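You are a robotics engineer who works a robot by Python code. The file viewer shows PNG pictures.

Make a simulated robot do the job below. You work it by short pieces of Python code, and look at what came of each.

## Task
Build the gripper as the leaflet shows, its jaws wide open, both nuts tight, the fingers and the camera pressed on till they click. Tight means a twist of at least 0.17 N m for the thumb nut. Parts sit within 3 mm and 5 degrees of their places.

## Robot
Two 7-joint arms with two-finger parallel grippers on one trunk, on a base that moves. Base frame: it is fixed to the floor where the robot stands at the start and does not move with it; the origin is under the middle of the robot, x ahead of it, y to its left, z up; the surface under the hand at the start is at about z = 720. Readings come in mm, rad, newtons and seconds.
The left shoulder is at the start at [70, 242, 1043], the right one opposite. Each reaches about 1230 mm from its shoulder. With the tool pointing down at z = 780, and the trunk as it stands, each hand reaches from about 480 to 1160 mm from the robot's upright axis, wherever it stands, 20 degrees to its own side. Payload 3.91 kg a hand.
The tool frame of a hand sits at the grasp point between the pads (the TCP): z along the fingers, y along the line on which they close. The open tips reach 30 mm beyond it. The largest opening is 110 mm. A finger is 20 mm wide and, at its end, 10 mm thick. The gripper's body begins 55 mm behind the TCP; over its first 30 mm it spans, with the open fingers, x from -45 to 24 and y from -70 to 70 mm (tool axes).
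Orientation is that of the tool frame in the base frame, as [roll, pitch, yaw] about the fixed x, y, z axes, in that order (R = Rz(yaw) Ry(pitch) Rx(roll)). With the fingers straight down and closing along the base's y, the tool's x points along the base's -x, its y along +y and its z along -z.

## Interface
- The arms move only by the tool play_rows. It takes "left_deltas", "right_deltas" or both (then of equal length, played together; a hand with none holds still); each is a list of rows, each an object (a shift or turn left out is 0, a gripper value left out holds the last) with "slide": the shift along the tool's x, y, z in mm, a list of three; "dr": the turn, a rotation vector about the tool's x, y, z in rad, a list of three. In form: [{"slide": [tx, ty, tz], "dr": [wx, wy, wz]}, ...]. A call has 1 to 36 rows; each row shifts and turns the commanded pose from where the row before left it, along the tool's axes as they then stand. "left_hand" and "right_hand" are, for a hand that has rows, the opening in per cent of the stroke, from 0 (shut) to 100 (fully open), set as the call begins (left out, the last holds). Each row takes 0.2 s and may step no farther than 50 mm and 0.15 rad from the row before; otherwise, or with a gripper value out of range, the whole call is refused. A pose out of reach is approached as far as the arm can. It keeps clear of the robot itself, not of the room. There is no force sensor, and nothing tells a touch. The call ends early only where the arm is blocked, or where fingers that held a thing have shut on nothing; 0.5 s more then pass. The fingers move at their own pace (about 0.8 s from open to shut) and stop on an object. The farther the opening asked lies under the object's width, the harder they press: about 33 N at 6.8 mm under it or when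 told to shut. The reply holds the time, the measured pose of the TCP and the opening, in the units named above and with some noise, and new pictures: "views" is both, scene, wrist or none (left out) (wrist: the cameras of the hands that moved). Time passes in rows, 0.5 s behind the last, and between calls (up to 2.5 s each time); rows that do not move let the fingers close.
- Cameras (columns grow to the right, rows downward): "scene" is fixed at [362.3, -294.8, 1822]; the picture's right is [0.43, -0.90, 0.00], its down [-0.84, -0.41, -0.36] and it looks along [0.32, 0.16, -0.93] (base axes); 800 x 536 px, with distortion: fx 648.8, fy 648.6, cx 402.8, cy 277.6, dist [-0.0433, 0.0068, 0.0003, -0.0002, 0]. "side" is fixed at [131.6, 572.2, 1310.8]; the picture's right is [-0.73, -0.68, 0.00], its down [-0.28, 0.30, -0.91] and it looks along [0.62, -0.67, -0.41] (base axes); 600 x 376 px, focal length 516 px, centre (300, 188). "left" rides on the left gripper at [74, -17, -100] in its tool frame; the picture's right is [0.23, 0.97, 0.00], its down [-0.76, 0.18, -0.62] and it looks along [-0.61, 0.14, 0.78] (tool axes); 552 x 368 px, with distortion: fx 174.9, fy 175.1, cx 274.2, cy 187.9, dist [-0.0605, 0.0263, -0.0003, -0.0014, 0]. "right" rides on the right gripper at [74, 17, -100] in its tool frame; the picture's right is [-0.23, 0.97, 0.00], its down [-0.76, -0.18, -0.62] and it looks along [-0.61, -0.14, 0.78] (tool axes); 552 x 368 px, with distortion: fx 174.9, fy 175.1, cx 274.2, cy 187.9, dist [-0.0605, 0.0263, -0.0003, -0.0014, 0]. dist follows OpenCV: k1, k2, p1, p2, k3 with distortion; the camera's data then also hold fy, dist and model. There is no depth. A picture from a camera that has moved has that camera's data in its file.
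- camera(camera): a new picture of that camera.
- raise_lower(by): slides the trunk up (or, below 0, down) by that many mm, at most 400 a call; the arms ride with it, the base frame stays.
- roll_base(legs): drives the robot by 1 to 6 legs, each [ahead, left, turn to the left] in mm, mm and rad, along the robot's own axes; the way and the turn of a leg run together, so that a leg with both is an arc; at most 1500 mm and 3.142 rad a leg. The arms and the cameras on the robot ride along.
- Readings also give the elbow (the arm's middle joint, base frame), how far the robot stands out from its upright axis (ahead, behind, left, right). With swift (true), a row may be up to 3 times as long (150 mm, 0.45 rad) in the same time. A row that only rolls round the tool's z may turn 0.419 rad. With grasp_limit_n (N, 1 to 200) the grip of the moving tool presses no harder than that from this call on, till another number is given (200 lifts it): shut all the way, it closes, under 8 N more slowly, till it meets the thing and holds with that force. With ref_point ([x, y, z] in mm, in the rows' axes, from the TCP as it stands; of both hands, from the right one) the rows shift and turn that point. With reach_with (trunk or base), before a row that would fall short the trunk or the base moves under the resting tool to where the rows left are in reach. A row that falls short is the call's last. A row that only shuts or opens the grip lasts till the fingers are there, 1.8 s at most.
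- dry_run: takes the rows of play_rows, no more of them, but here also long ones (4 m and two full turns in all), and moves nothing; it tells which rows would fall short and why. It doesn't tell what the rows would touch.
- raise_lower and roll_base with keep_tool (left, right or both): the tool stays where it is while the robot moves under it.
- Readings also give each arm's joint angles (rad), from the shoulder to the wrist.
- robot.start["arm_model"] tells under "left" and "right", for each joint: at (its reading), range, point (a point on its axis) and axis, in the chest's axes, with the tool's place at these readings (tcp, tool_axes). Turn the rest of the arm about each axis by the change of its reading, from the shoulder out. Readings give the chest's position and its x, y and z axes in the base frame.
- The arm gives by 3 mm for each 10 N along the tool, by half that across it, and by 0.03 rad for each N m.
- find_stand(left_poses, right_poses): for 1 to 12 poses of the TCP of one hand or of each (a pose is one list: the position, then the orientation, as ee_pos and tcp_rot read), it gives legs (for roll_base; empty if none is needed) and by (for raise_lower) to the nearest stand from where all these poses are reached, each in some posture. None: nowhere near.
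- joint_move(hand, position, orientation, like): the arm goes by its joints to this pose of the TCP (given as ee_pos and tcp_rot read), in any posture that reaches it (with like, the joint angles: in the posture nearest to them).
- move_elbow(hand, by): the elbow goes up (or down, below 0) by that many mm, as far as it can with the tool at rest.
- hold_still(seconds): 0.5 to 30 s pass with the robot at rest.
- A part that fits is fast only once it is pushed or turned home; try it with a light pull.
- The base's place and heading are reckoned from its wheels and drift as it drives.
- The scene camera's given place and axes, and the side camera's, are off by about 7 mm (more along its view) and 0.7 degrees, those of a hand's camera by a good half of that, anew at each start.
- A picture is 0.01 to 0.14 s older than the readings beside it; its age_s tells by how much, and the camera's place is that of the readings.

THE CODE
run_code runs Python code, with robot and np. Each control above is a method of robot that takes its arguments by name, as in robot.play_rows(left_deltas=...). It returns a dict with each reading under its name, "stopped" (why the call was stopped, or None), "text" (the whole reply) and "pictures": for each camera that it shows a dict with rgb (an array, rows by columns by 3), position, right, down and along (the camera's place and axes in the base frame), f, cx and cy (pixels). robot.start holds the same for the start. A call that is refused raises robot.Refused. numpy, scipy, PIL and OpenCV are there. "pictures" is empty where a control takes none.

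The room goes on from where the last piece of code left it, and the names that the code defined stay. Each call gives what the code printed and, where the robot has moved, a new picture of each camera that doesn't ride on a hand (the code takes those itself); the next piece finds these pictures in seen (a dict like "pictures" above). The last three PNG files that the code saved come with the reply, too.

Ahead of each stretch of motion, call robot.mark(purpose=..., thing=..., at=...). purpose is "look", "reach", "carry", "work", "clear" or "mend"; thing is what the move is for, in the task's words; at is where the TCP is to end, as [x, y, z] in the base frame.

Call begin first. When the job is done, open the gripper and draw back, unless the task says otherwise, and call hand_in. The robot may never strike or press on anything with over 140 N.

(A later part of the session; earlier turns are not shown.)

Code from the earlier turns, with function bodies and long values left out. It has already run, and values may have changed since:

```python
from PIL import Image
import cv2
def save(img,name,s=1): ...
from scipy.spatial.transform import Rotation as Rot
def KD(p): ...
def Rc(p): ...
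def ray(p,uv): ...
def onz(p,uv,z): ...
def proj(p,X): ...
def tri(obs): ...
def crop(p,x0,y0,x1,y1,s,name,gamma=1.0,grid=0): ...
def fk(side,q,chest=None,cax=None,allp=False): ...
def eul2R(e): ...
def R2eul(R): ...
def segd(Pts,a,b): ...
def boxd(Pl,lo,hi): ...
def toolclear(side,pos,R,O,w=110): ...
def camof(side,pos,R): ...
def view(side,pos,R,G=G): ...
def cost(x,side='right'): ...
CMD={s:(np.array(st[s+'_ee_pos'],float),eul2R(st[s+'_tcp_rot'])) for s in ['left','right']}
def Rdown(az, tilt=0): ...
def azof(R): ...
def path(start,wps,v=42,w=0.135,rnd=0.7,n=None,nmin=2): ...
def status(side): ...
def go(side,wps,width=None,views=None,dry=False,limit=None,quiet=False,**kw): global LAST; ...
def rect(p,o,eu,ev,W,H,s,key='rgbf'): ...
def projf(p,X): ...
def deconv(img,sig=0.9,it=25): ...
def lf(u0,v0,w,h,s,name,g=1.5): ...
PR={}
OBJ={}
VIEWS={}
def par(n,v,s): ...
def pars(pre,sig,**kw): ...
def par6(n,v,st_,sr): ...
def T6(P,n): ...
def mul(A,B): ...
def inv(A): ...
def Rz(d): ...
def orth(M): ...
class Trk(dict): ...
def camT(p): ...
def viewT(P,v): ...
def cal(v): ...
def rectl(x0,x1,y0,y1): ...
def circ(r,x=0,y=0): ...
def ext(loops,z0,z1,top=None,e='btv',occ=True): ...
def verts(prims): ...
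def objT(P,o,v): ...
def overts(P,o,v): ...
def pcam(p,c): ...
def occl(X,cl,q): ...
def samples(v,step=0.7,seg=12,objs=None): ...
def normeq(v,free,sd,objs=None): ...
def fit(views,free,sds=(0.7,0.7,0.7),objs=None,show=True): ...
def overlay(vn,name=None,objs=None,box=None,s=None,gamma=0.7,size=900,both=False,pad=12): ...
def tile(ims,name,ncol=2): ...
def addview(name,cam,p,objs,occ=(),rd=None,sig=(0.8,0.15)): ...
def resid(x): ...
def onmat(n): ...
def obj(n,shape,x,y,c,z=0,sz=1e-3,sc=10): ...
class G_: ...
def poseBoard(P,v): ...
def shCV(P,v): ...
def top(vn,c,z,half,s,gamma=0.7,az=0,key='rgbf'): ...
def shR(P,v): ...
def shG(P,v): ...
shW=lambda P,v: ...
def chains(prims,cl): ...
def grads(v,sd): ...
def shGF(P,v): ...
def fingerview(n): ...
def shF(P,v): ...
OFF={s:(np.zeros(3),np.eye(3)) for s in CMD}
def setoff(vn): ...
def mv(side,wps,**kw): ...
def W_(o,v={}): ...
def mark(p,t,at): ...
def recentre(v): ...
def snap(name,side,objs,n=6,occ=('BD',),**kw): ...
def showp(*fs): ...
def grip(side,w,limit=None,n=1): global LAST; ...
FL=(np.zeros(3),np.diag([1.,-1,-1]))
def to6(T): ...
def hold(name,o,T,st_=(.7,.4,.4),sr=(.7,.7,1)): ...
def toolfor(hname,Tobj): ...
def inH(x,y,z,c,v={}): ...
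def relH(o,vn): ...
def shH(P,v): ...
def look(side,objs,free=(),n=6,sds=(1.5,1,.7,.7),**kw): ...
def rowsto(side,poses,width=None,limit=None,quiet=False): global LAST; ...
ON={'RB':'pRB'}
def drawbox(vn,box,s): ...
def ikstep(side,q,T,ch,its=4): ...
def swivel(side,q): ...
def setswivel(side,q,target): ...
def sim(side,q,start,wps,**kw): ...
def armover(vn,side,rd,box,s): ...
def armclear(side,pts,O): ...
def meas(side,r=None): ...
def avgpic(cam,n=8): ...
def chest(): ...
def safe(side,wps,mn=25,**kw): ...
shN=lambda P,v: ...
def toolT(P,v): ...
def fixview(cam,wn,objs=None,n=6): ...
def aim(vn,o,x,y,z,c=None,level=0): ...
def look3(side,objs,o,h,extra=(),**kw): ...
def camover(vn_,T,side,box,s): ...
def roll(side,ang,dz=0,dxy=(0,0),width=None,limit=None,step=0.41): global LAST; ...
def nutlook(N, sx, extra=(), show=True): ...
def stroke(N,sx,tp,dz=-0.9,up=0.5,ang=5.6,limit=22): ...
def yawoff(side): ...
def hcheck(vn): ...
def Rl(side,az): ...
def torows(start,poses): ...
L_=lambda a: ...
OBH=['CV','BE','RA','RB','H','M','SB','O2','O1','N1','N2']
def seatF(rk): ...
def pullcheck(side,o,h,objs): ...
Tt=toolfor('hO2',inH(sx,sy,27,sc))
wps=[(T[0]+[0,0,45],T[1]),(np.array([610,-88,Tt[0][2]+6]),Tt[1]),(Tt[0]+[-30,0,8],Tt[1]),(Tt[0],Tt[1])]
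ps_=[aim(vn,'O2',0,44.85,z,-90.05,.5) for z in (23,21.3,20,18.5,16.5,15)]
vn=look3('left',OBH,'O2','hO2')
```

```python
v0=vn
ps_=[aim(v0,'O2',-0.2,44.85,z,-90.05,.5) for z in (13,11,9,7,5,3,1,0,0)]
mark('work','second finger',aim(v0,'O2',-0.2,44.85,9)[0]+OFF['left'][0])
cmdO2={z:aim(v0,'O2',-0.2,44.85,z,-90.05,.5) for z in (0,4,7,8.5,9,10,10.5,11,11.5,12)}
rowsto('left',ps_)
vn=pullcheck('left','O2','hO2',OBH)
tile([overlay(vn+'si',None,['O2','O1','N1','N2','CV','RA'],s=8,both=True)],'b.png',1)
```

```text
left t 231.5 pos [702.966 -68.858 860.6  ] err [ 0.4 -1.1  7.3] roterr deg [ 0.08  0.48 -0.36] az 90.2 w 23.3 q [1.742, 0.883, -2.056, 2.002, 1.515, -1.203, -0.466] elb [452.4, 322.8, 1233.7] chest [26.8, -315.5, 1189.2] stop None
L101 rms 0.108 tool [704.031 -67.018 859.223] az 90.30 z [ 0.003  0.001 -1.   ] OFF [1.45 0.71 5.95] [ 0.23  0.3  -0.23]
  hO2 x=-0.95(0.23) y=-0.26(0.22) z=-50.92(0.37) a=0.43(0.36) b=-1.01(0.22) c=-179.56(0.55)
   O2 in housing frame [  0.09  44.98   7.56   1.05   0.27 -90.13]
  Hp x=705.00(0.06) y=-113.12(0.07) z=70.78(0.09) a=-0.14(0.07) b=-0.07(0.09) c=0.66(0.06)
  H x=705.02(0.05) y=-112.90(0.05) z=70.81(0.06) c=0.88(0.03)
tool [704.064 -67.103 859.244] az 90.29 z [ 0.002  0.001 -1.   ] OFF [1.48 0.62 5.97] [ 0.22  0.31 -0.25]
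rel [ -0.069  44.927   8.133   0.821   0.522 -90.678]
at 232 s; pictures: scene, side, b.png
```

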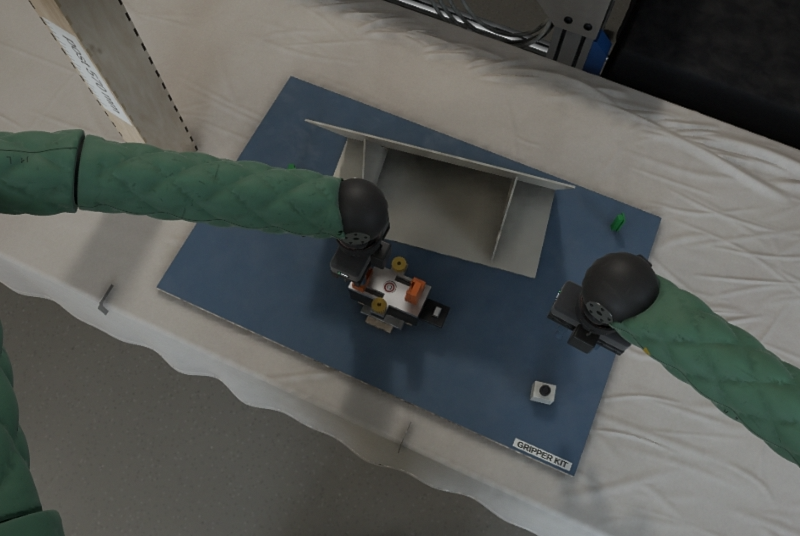

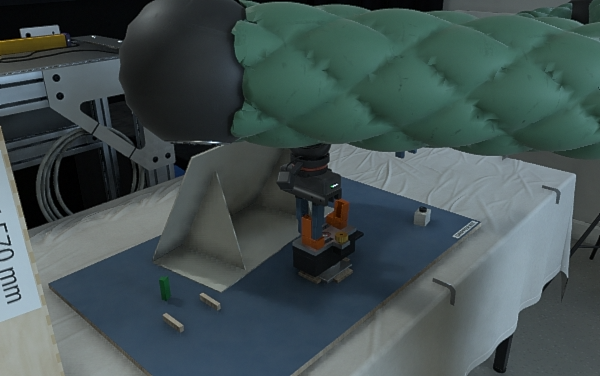

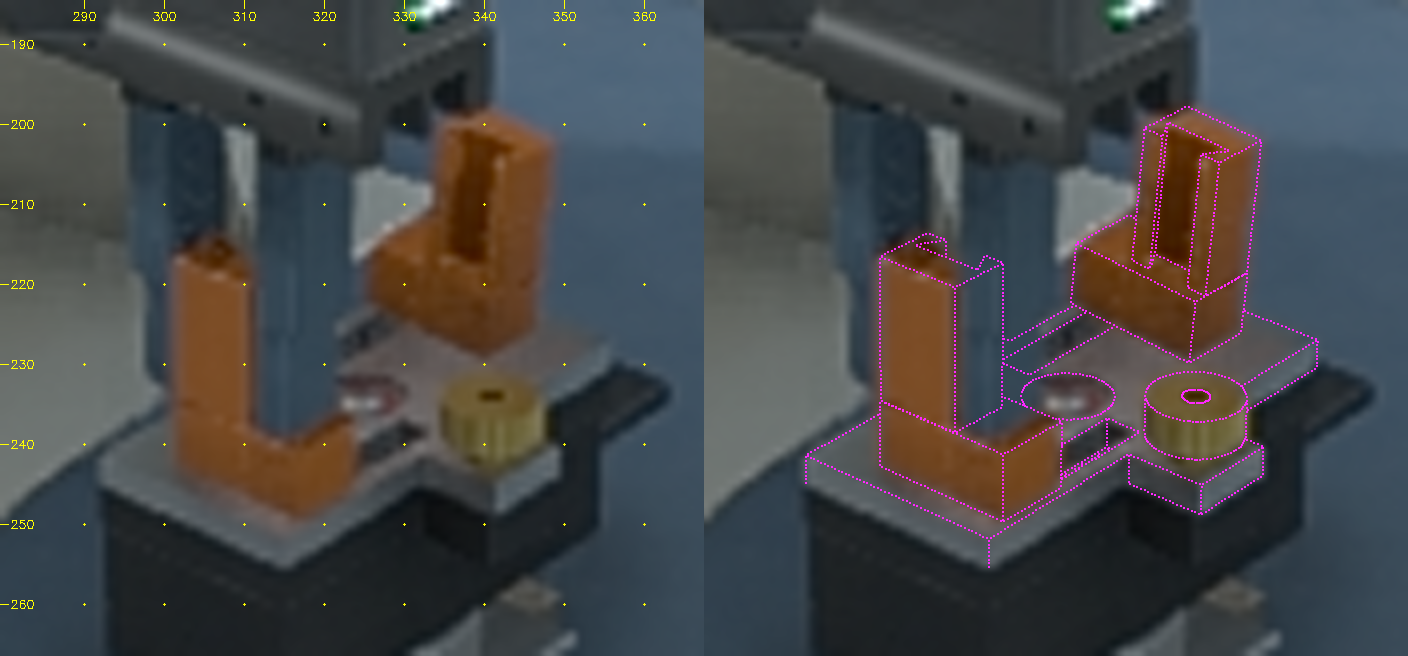

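```python
mark('work','second finger',cmdO2[11][0]+[1,1,-2.3])
rowsto('left',[cmdO2[z] for z in (4,7,9,10,11)])
vn=pullcheck('left','O2','hO2',OBH)
print('free tool z would be',CMD['left'][0][2]-2.4)
```

```text
left t 232.8 pos [702.561 -67.559 860.8  ] err [-0.   0.2 -3.5] roterr deg [ 0.02 -0.05 -0.25] az 90.3 w 23.5 q [1.744, 0.892, -2.053, 2.014, 1.503, -1.201, -0.456] elb [448.4, 326.0, 1235.1] chest [27.9, -315.4, 1187.9] stop None
L102 rms 0.112 tool [703.524 -67.156 859.489] az 90.30 z [ 0.011 -0.001 -1.   ] OFF [ 0.94  0.57 -4.79] [ 0.14 -0.17 -0.23]
  hO2 x=-1.34(0.20) y=-0.25(0.22) z=-50.95(0.36) a=0.43(0.36) b=-0.69(0.20) c=-180.35(0.48)
   O2 in housing frame [ -0.02  44.37   7.81   0.63  -0.19 -90.92]
  Hp x=705.03(0.06) y=-113.14(0.07) z=70.77(0.09) a=-0.13(0.07) b=-0.06(0.10) c=0.65(0.06)
  H x=705.02(0.05) y=-112.90(0.05) z=70.81(0.06) c=0.88(0.03)
tool [703.596 -67.079 859.523] az 90.30 z [ 0.01  -0.002 -1.   ] OFF [ 1.01  0.65 -4.75] [ 0.11 -0.15 -0.23]
rel [ -0.203  44.772   8.401   0.592   0.013 -90.747]
free tool z would be 861.8764590862553
at 233 s; pictures: scene, side
```

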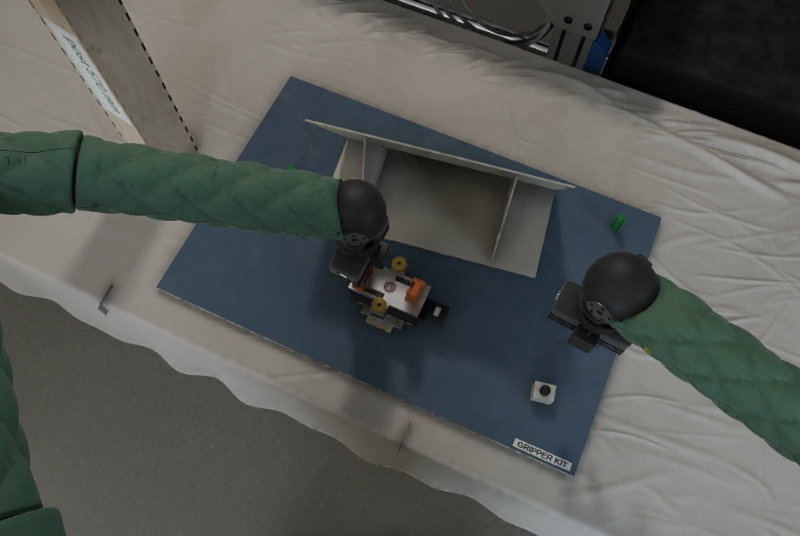

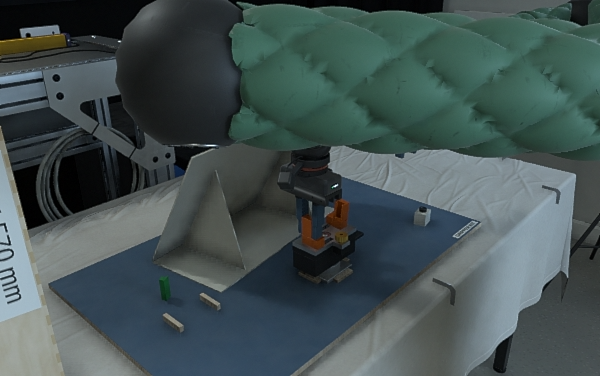

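```python
p75=(cmdO2[7][0]+[0,0,.6],cmdO2[7][1])
mark('clear','second finger',p75[0]+[1,1,-2])
rowsto('left',[p75])
grip('left',40)
x=relH('O2',vn);par6('pO2',[0,44.85,8.4,0,0,-90.3],1.5,3);ON['O2']='pO2'
vn=look('left',OBH,['pO2'],on=ON);sn=fixview('scene',vn);dn=fixview('side',vn)
fit([vn,sn,dn],[vn,'pO2','H'],sds=(1.5,1,.7,.7));setoff(vn)
tile([overlay(vn+'si',None,['O2','O1','N1','N2','CV','RA'],s=8,both=True)],'b.png',1)
tile([overlay(vn,None,['O2','N1','N2','CV','RA'],s=5,both=True)],'a.png',1)
```

```text
left t 233.5 pos [702.66  -67.459 860.4  ] err [ 0.1  0.3 -0.5] roterr deg [-0.03 -0.05 -0.25] az 90.3 w 23.5 q [1.756, 0.885, -2.068, 2.011, 1.511, -1.19, -0.459] elb [448.2, 322.8, 1238.0] chest [27.8, -315.2, 1186.9] stop None
left t 234.0 pos [702.661 -67.559 860.1  ] err [ 0.1  0.2 -0.8] roterr deg [-0.03  0.18 -0.19] az 90.3 w 40.3 q [1.756, 0.885, -2.068, 2.009, 1.515, -1.192, -0.461] elb [448.2, 322.8, 1238.0] chest [27.7, -315.1, 1186.8] stop None
L103 rms 0.11 tool [703.844 -66.558 859.214] az 90.32 z [ 0.006 -0.002 -1.   ] OFF [ 1.26  1.17 -1.66] [ 0.06  0.12 -0.22]
  pO2 x=0.43(0.24) y=44.99(0.28) z=8.12(0.56) a=0.82(0.24) b=-0.59(0.31) c=-90.19(0.45)
rms {'L103': 0.109, 'L103sc': 0.109, 'L103si': 0.114} last step 0.05 pO2.y
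  L103 x=-0.08(0.13) y=1.95(0.11) z=-2.02(0.08) a=0.13(0.05) b=-0.03(0.04) c=-0.09(0.03) w=40.30(1.00)
  pO2 x=0.05(0.22) y=45.26(0.21) z=8.87(0.33) a=0.54(0.19) b=-0.34(0.28) c=-90.30(0.39)
  H x=704.99(0.06) y=-113.00(0.06) z=70.77(0.09) a=-0.00(0.00) b=-0.00(0.00) c=0.62(0.06)
tool [703.885 -66.61  859.209] az 90.29 z [ 0.005 -0.002 -1.   ] OFF [ 1.3   1.12 -1.67] [ 0.06  0.14 -0.24]
at 234 s; pictures: scene, side, b.png, a.png
```

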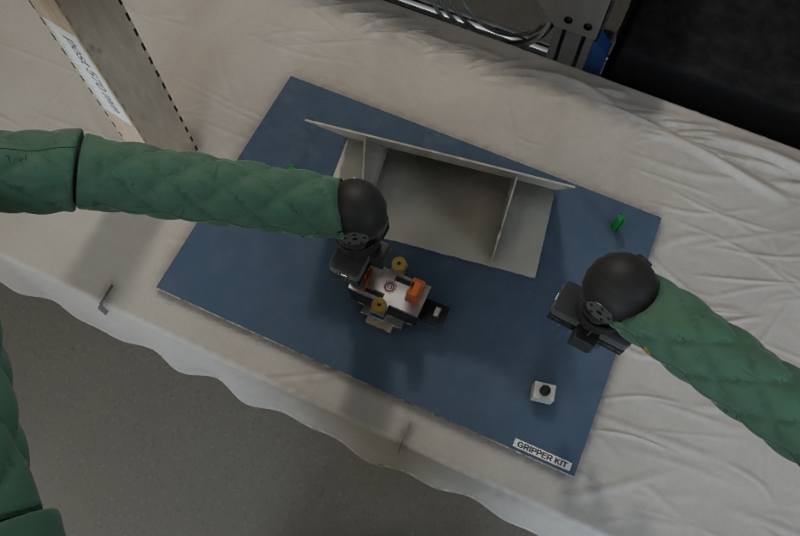

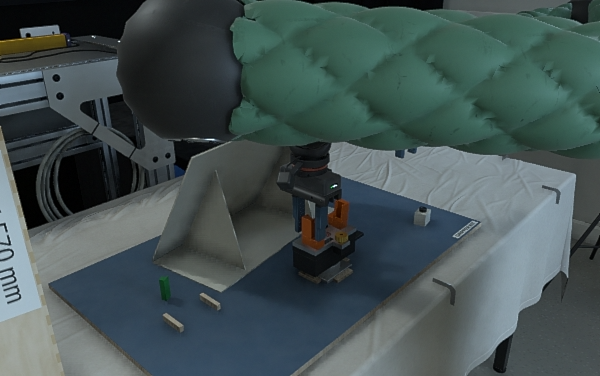

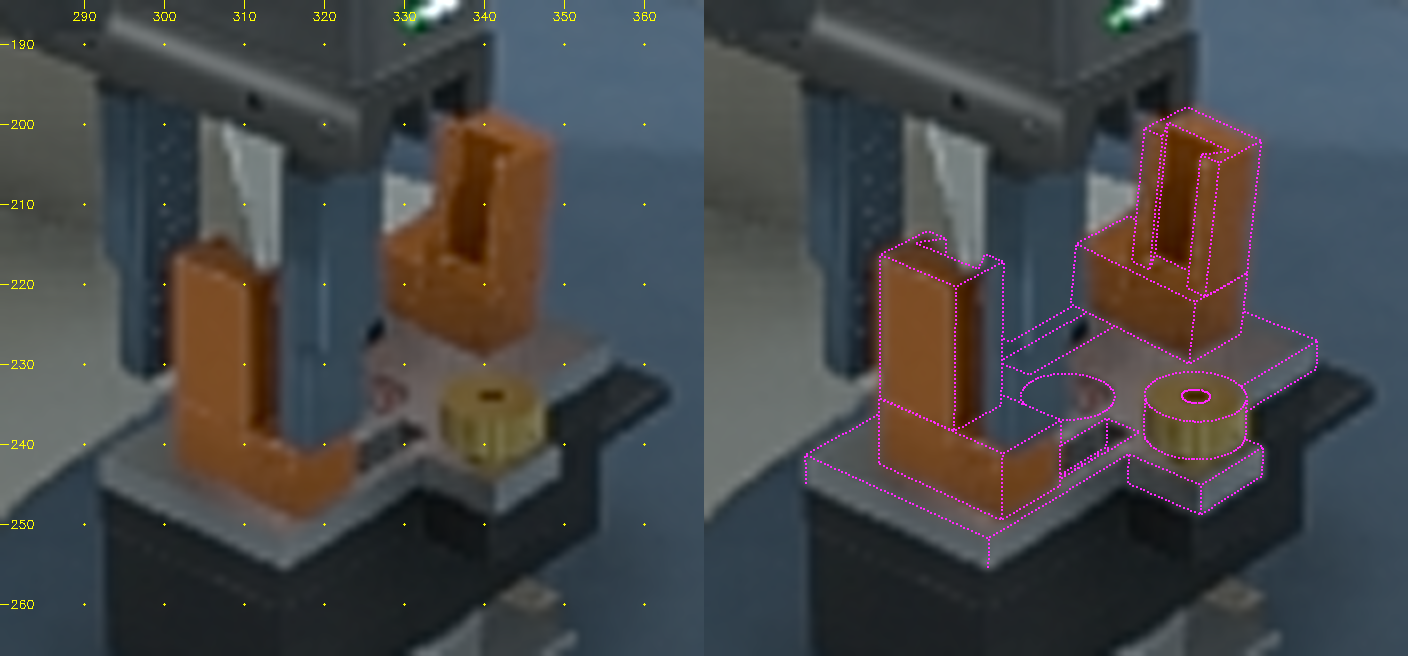

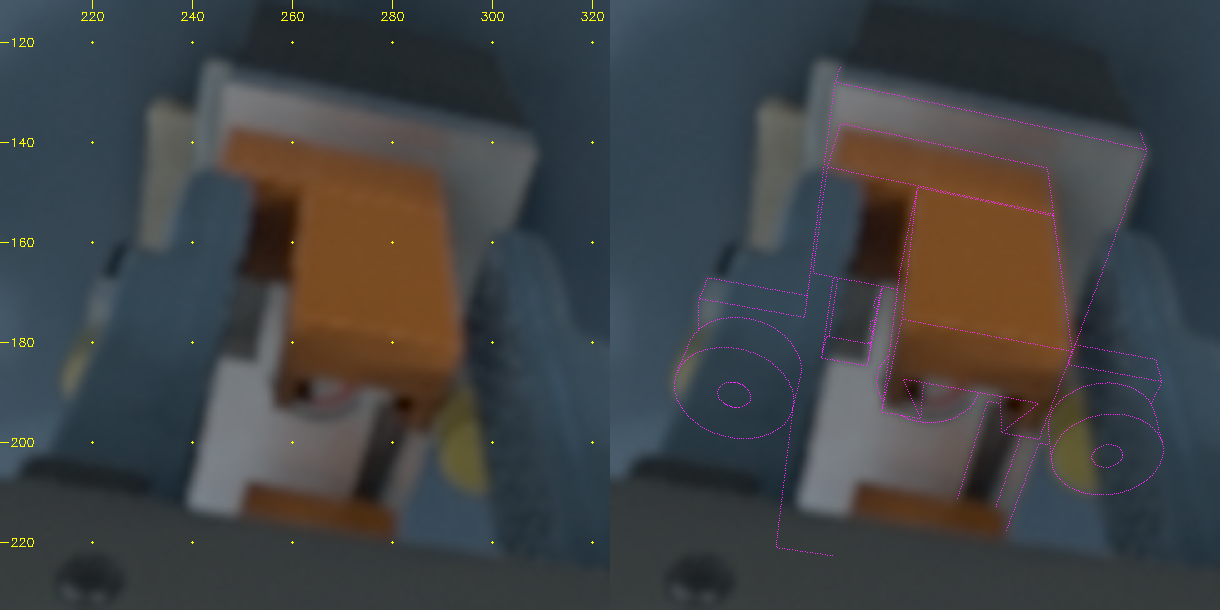

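```python
T=toolT(PR,VIEWS[vn]);t=inH(0,-45.3,62.3,0)[0];Rg=Rdown(90+PR['H.c'])
wps=[(inH(-0.5,20,65,0)[0],Rg),(inH(-1,-20,65,0)[0],Rg),(t,Rg)]
safe('left',wps)
mark('mend','first finger',t)
mv('left',wps,width=46,v=25)
par6('pO1',[PR['pO1.'+k] for k in 'xyzabc'],1.5,3)
vn=look('left',OBH,['pO1'],on=ON);sn=fixview('scene',vn);dn=fixview('side',vn)
fit([vn,sn,dn],[vn,'pO1','pO2'],sds=(1.5,1,.7,.7));setoff(vn);print(to6(mul(inv(W_('H')),mul(toolT(PR,VIEWS[vn]),FL))))
tile([overlay(vn,None,['O2','O1','N1','N2','CV','RA'],s=5,both=True)],'a.png',1)
```

```text
4 rows, clear [198. 108. 367.  82.] margins [1.21 1.13 0.5  0.5  1.33 0.81 2.57] q7 end -0.32
left t 235.6 pos [ 702.919 -160.759  862.9  ] err [-1.3 -1.3 -1.8] roterr deg [-0.11 -0.07 -0.  ] az 90.9 w 46.5 q [1.73, 0.731, -2.028, 1.995, 1.522, -1.196, -0.312] elb [508.0, 263.8, 1243.6] chest [28.2, -317.2, 1189.7] stop None
L104 rms 0.114 tool [ 704.304 -158.417  862.716] az 90.92 z [ 0.004 -0.004 -1.   ] OFF [ 0.12  1.   -1.95] [-0.16 -0.1   0.05]
  pO1 x=-0.31(0.16) y=-43.63(0.17) z=9.79(0.33) a=-0.83(0.23) b=-4.88(0.17) c=90.08(0.36)
rms {'L104': 0.114, 'L104sc': 0.113, 'L104si': 0.12} last step 0.64 pO2.a
  L104 x=0.02(0.04) y=2.29(0.05) z=-1.52(0.07) a=0.19(0.04) b=-0.03(0.02) c=-0.05(0.03) w=46.50(1.00)
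  pO1 x=-0.25(0.15) y=-43.81(0.13) z=9.42(0.19) a=-0.63(0.20) b=-4.88(0.17) c=90.21(0.33)
  pO2 x=0.12(0.09) y=42.99(0.11) z=9.00(0.17) a=-1.28(0.15) b=-0.16(0.11) c=-88.96(0.25)
tool [ 704.335 -158.601  862.545] az 90.86 z [ 0.004 -0.002 -1.   ] OFF [ 0.15  0.81 -2.12] [-0.06 -0.07  0.  ]
[ -1.153 -45.591  61.844  -0.124  -0.206  90.243]
at 236 s; pictures: scene, side, a.png
```

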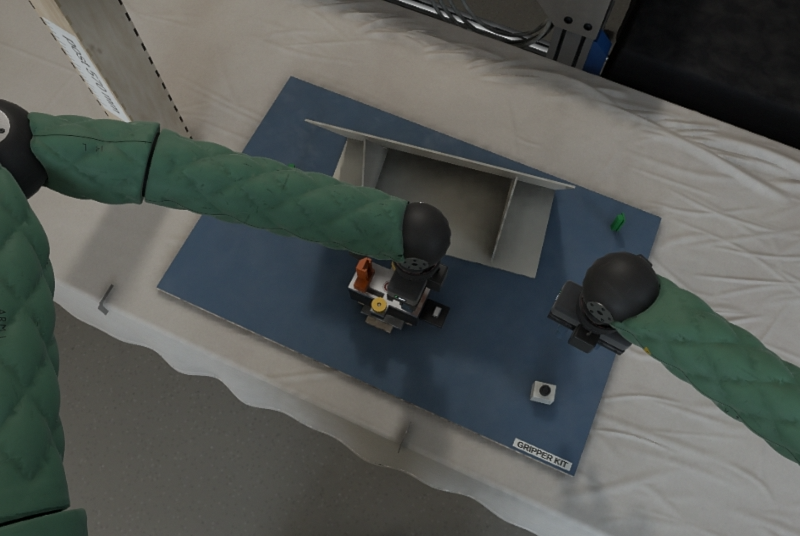

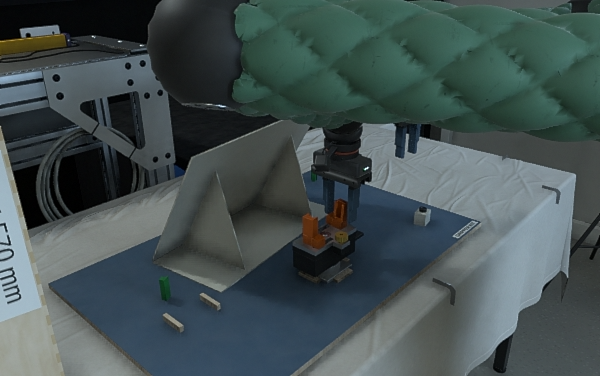

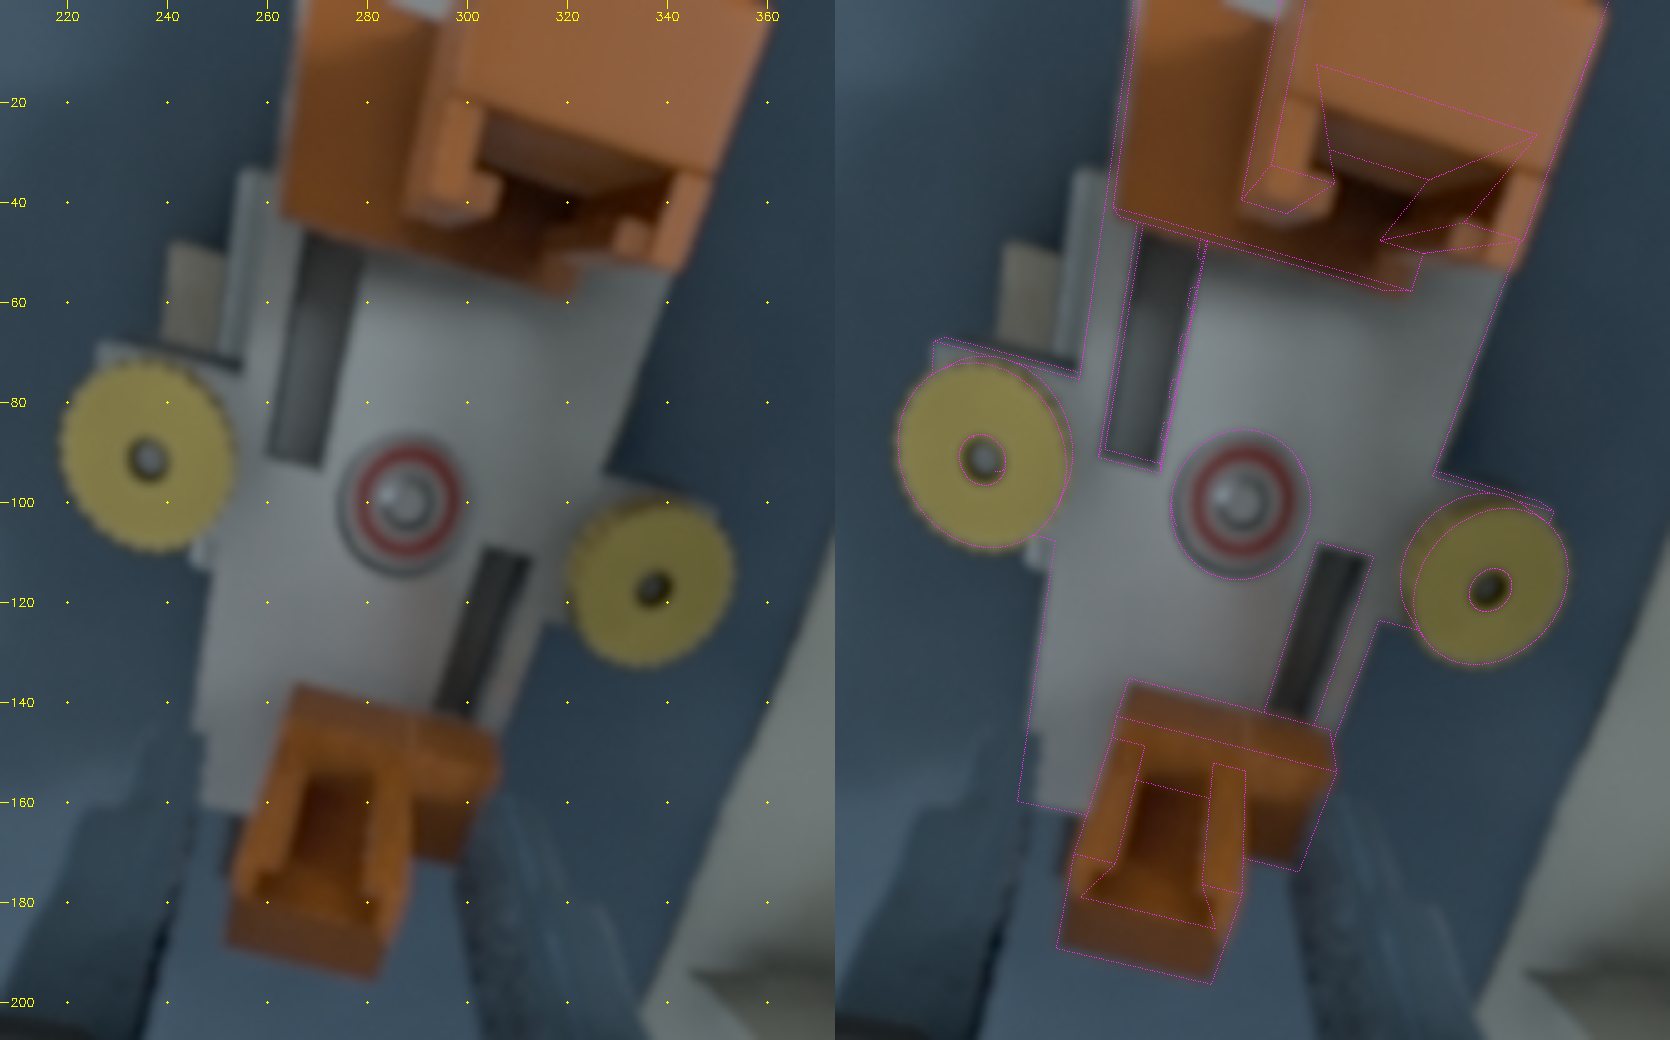

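```python
pl=avgpic('left',16)
im=pl['rgbf'];g=cv2.GaussianBlur(im,(0,0),1.0);sh=np.clip(im+1.2*(im-g),0,255)
tile([crop(255*(sh/255)**.6,255,0,370,70,12,None,1,10)],'a.png',1)
tile([crop(255*(sh/255)**.6,240,130,315,205,12,None,1,10)],'b.png',1)
print(cal(vn)['position']-W_('H')[0])
```

```text
[-18.99   29.174 163.273]
at 236 s; pictures: a.png, b.png
```

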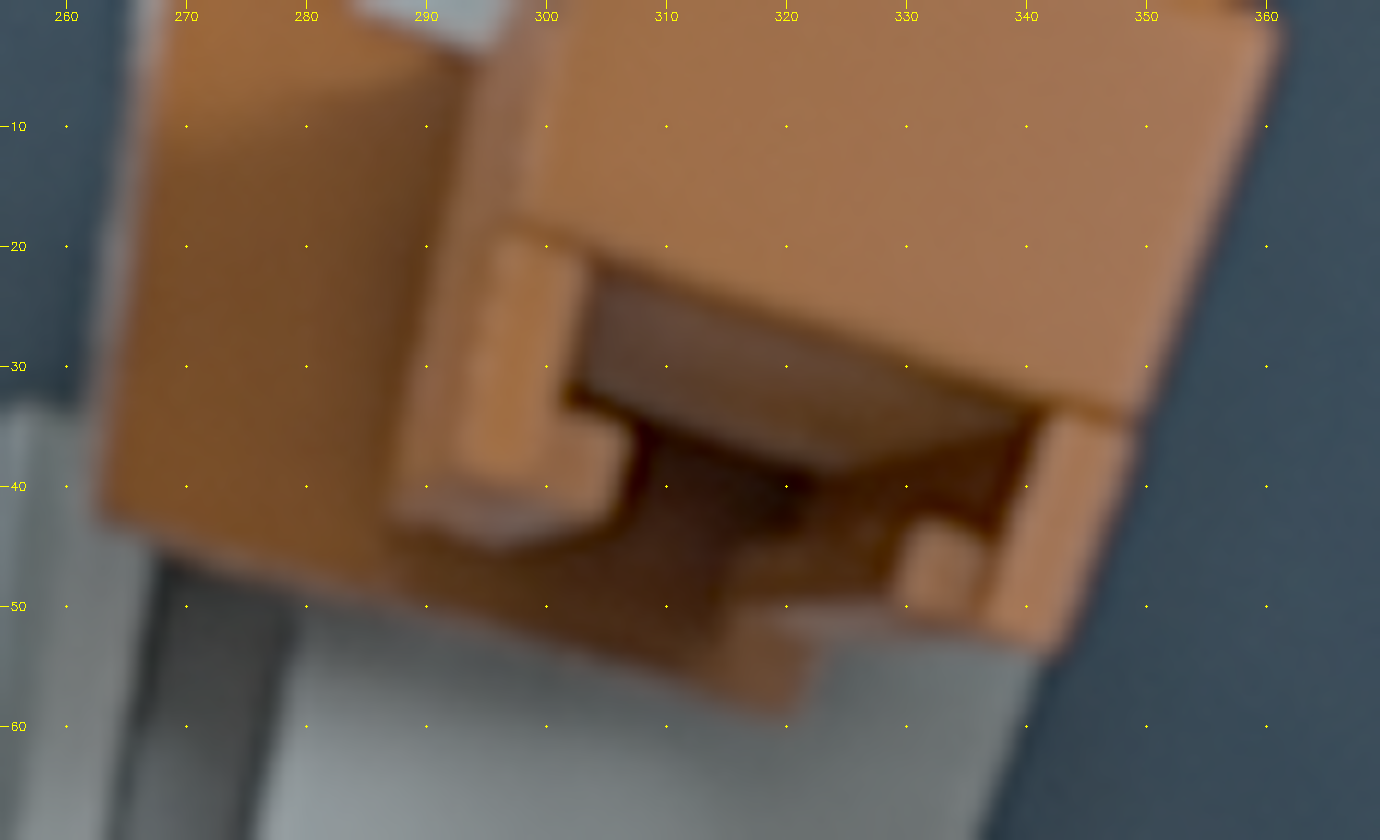

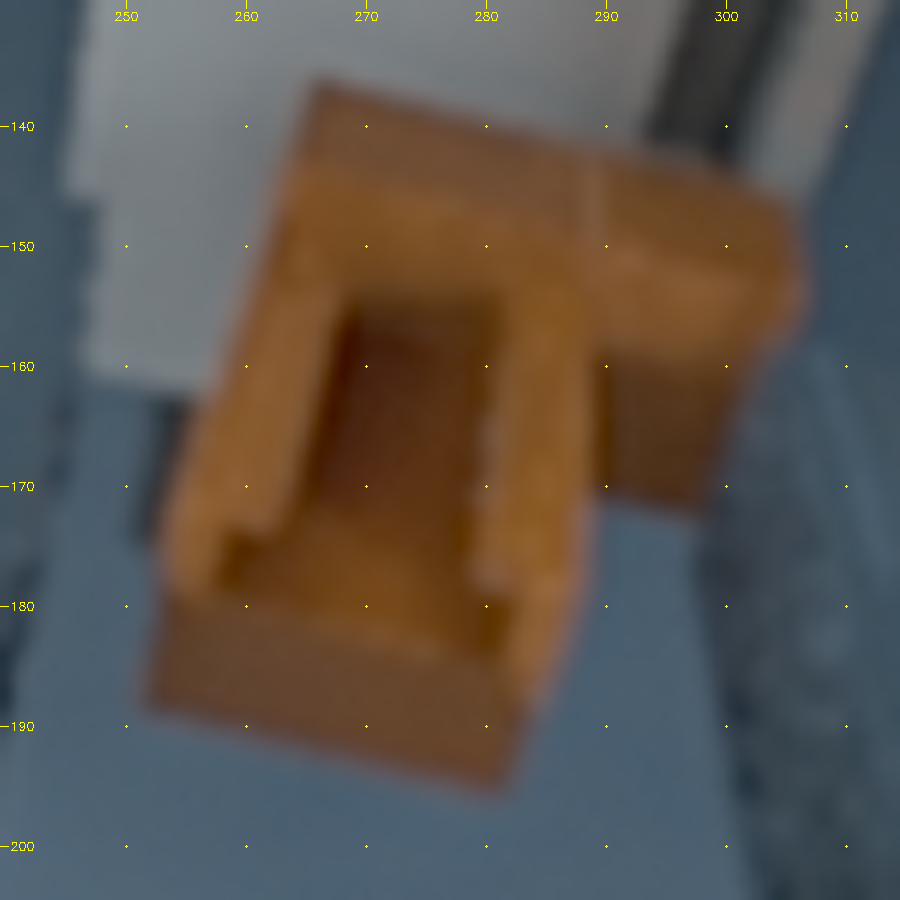

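```python
shF_old=OBJ['O1']['shape'];f_old={k:PR[k] for k in PR if k.startswith('f.')}
def shF(P,v):
    g=G_(P,'f');L=np.array([(g.gx,g.g0),(g.xl,g.g0),(g.xl,g.g1),(g.xg,g.g1),(g.xg,g.hy)]);M=(L*[1,-1])[::-1]
    out=[ext(rectl(-g.xb,g.xb,-g.fy,g.hy),0,g.fh),ext(np.vstack([[(-g.xu,-g.hy)],M,L,[(-g.xu,g.hy)]]),g.fh,g.h-g.ch,e='bv'),ext(rectl(-g.xu,g.gx,-g.hy,g.hy),g.h-g.ch,g.h,e='tv')]
    out+=[ext([np.vstack([L,[(g.gx,g.hy)]])],g.h-g.ch-.01,g.h-g.ch,e='t',occ=False),ext([np.vstack([[(g.gx,-g.hy)],M])],g.h-g.ch-.01,g.h-g.ch,e='t',occ=False)]
    return out
OBJ['O1']['shape']=OBJ['O2']['shape']=shF
pars('f',.7,g0=8.5,xl=4.0,ch=1.3,gx=0.0,g1=6.0)
par6('pO2',[0,44.85,8.6,0,0,-90],1,[.5,.5,1])
snap('L104b','left',OBH,n=16,on=ON);fit(['L104b'],['L104b'],objs=['CV','N1','N2','H','BE','O1'],show=False)
fit(['L104b'],['pO2'],sds=(2,1.5,1,1),objs=['O2'],show=False)
fit(['L104b','L104sc','L104si','L103','L103si','L97'],['L104b','pO2','pO1','f.g0','f.g1','f.xl','f.ch','f.gx','f.xg','f.xu','f.hy','f.h','f.xb'],sds=(1.5,1,1,.7,.7,.7))
overlay('L104b','a.png',['O2'],box=(255,0,370,70),s=12);overlay('L104b','b.png',['O1'],box=(240,130,315,205),s=12)
Image.fromarray(top('L104b',W_('O2',VIEWS['L104b'])[0],W_('O2',VIEWS['L104b'])[0][2]+55,16,30)).save('c.png')
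```

```text
rms {'L104b': 0.111, 'L104sc': 0.111, 'L104si': 0.121, 'L103': 0.111, 'L103si': 0.117, 'L97': 0.121} last step 0.81 f.h
  L104b x=0.03(0.04) y=2.40(0.05) z=-1.44(0.07) a=0.15(0.04) b=-0.04(0.02) c=-0.03(0.03) w=46.50(1.00)
  pO2 x=0.40(0.08) y=42.14(0.09) z=6.41(0.20) a=-1.29(0.14) b=-0.05(0.10) c=-89.76(0.21)
  pO1 x=-0.01(0.14) y=-43.90(0.16) z=9.35(0.19) a=-1.03(0.27) b=-5.07(0.16) c=89.70(0.37)
  f.g0 g0=9.17(0.05)
  f.g1 g1=5.99(0.07)
  f.xl xl=4.60(0.20)
  f.ch ch=0.69(0.24)
  f.gx gx=-0.27(0.12)
  f.xg xg=5.67(0.11)
  f.xu xu=10.15(0.17)
  f.hy hy=12.04(0.03)
  f.h h=57.15(0.25)
  f.xb xb=10.57(0.06)
at 236 s; pictures: a.png, b.png, c.png
```

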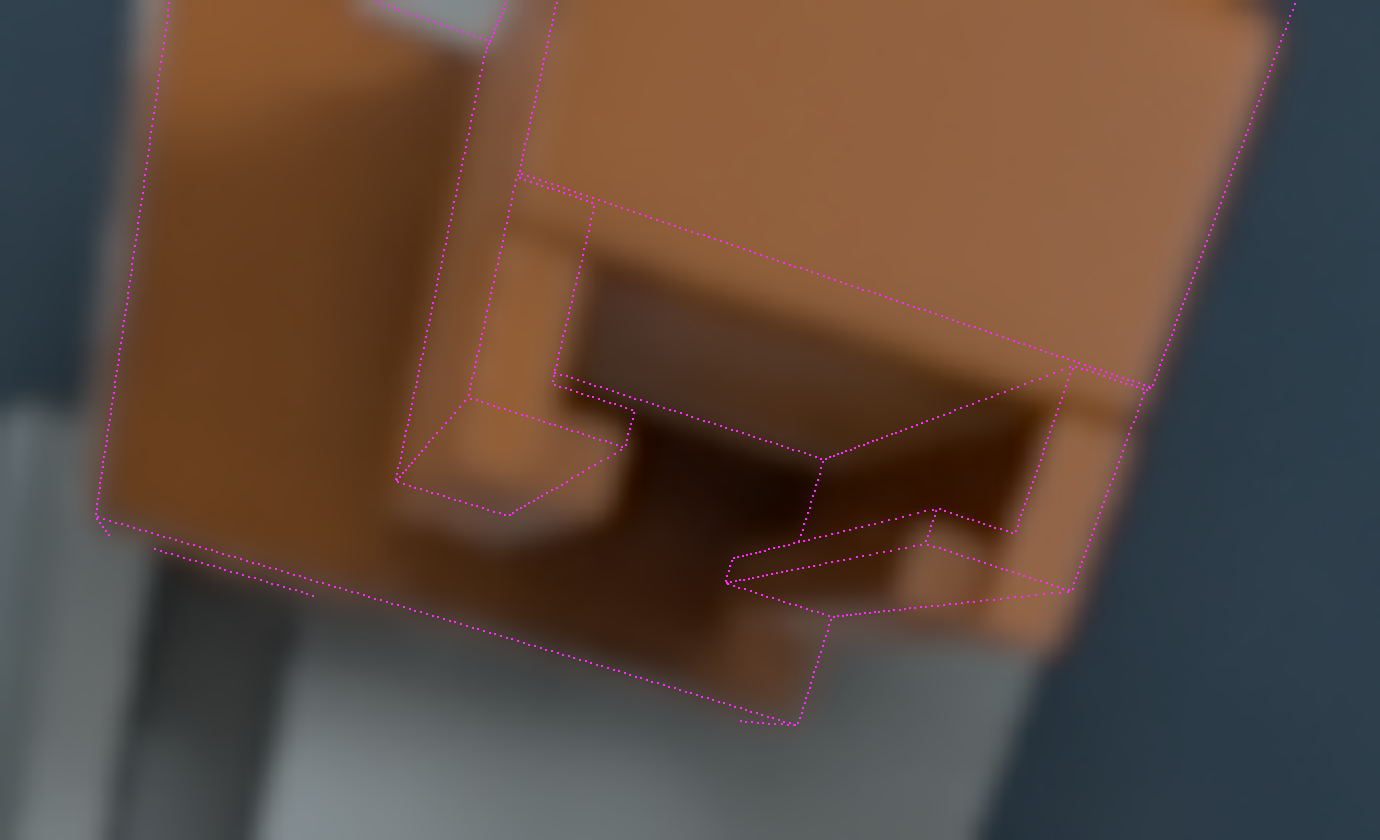

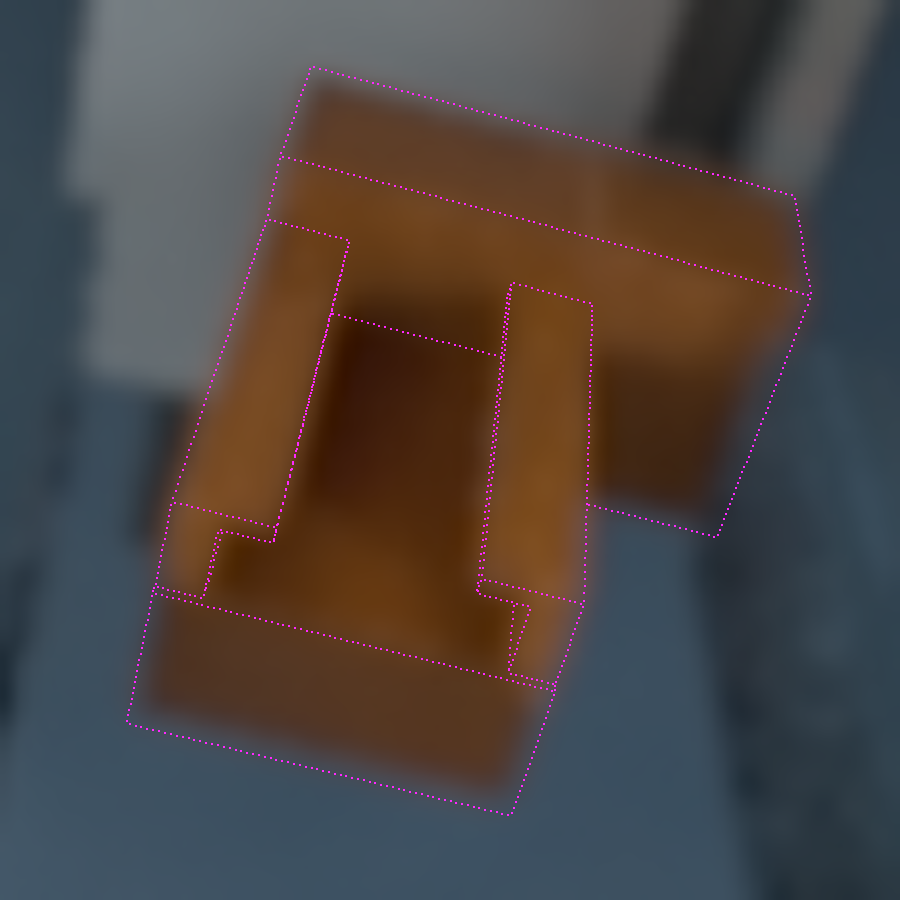

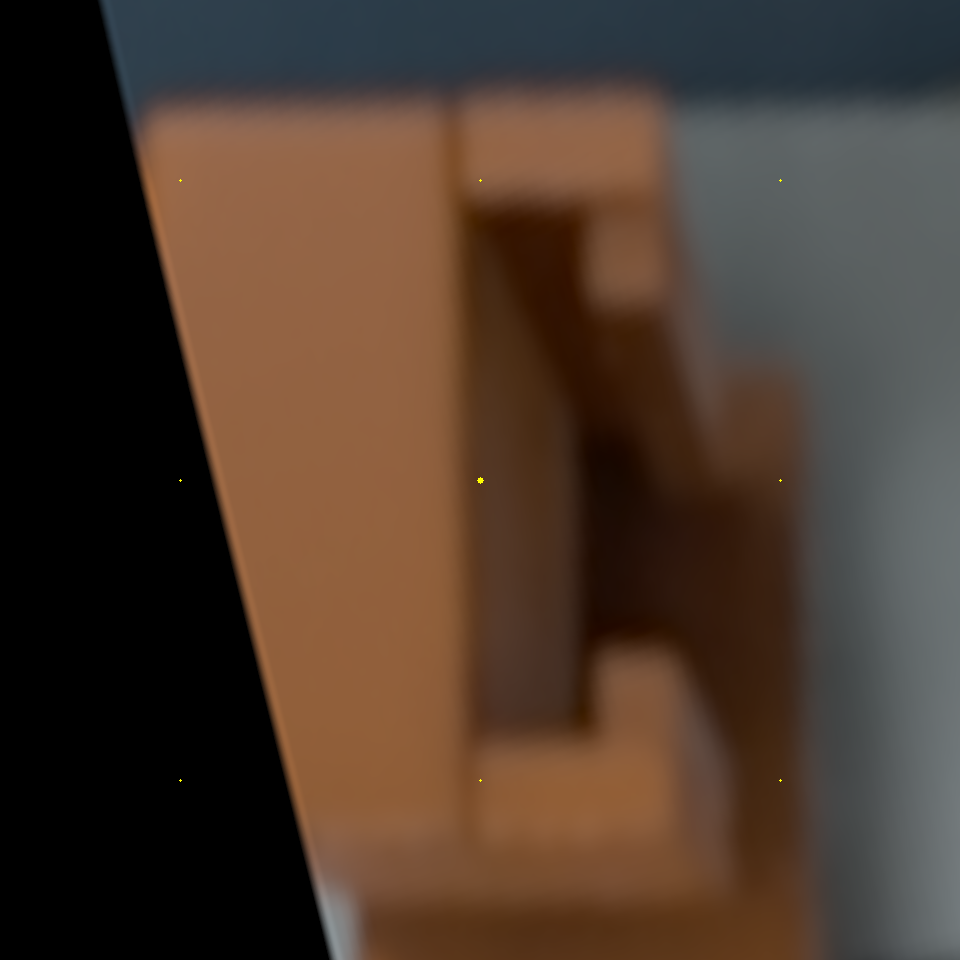

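```python
PR.update(f_old)
def shF(P,v):
    g=G_(P,'f');L=np.array([(g.gx,g.g0),(g.xl,g.g0),(g.xl,g.g1),(g.xg,g.g1),(g.xg,g.hy)]);M=(L*[1,-1])[::-1]
    return [ext(rectl(-g.xb,g.xb,-g.fy,g.hy),0,g.fh),ext(np.vstack([[(-g.xu,-g.hy)],M,L,[(-g.xu,g.hy)]]),g.fh,g.h)]
OBJ['O1']['shape']=OBJ['O2']['shape']=shF
pars('f',.5,g0=8.5,xl=3.9,gx=0.0,g1=5.5,xg=6.5)
par6('pO2',[0,42.5,8.6,0,0,-90],[1,2,.5],[1,1,1])
fit(['L104b'],['pO2'],sds=(3,3,2,2,1.5,1.5,1,1,1,1),objs=['O2'])
fit(['L104b'],['pO2','f.g0','f.g1','f.xl','f.gx','f.xg'],sds=(1.5,1,1,1,.7,.7),objs=['O2'])
overlay('L104b','a.png',['O2'],box=(255,0,370,70),s=12)
tile([crop(VIEWS[n]['p'],292,190,360,260,12,None,.7,10) for n in ('L103si','L104si')],'b.png')
sv={k:PR[k] for k in PR if k.startswith('pO2.')}
for vs in (['L104sc','L104si'],['L103si']):
    par6('pO2',[0,44,8.6,0,0,-90],[.2,2,.2],[.1,.1,.1]);fit(vs,['pO2'],sds=(1,1,.7,.7,.7),objs=['O2'])
par6('pO2',[sv['pO2.'+k] for k in 'xyzabc'],1,1)
```

```text
rms {'L104b': 0.13} last step 0.00 pO2.z
  pO2 x=0.03(0.09) y=42.20(0.09) z=9.86(0.23) a=-0.19(0.10) b=-0.30(0.11) c=-89.49(0.19)
rms {'L104b': 0.121} last step 0.02 f.g1
  pO2 x=0.03(0.07) y=42.20(0.11) z=9.09(0.21) a=-0.20(0.09) b=-0.07(0.10) c=-89.54(0.15)
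  f.g0 g0=8.98(0.05)
  f.g1 g1=5.93(0.08)
  f.xl xl=4.42(0.13)
  f.gx gx=-0.13(0.12)
  f.xg xg=6.61(0.12)
rms {'L104sc': 0.108, 'L104si': 0.163} last step 0.00 pO2.x
  pO2 x=-0.06(0.12) y=42.33(0.11) z=8.45(0.14) a=-0.02(0.09) b=-0.02(0.09) c=-89.97(0.10)
rms {'L103si': 0.129} last step 0.00 pO2.y
  pO2 x=0.02(0.18) y=44.90(0.26) z=8.61(0.17) a=0.00(0.10) b=0.00(0.10) c=-90.01(0.10)
at 236 s; pictures: a.png, b.png
```

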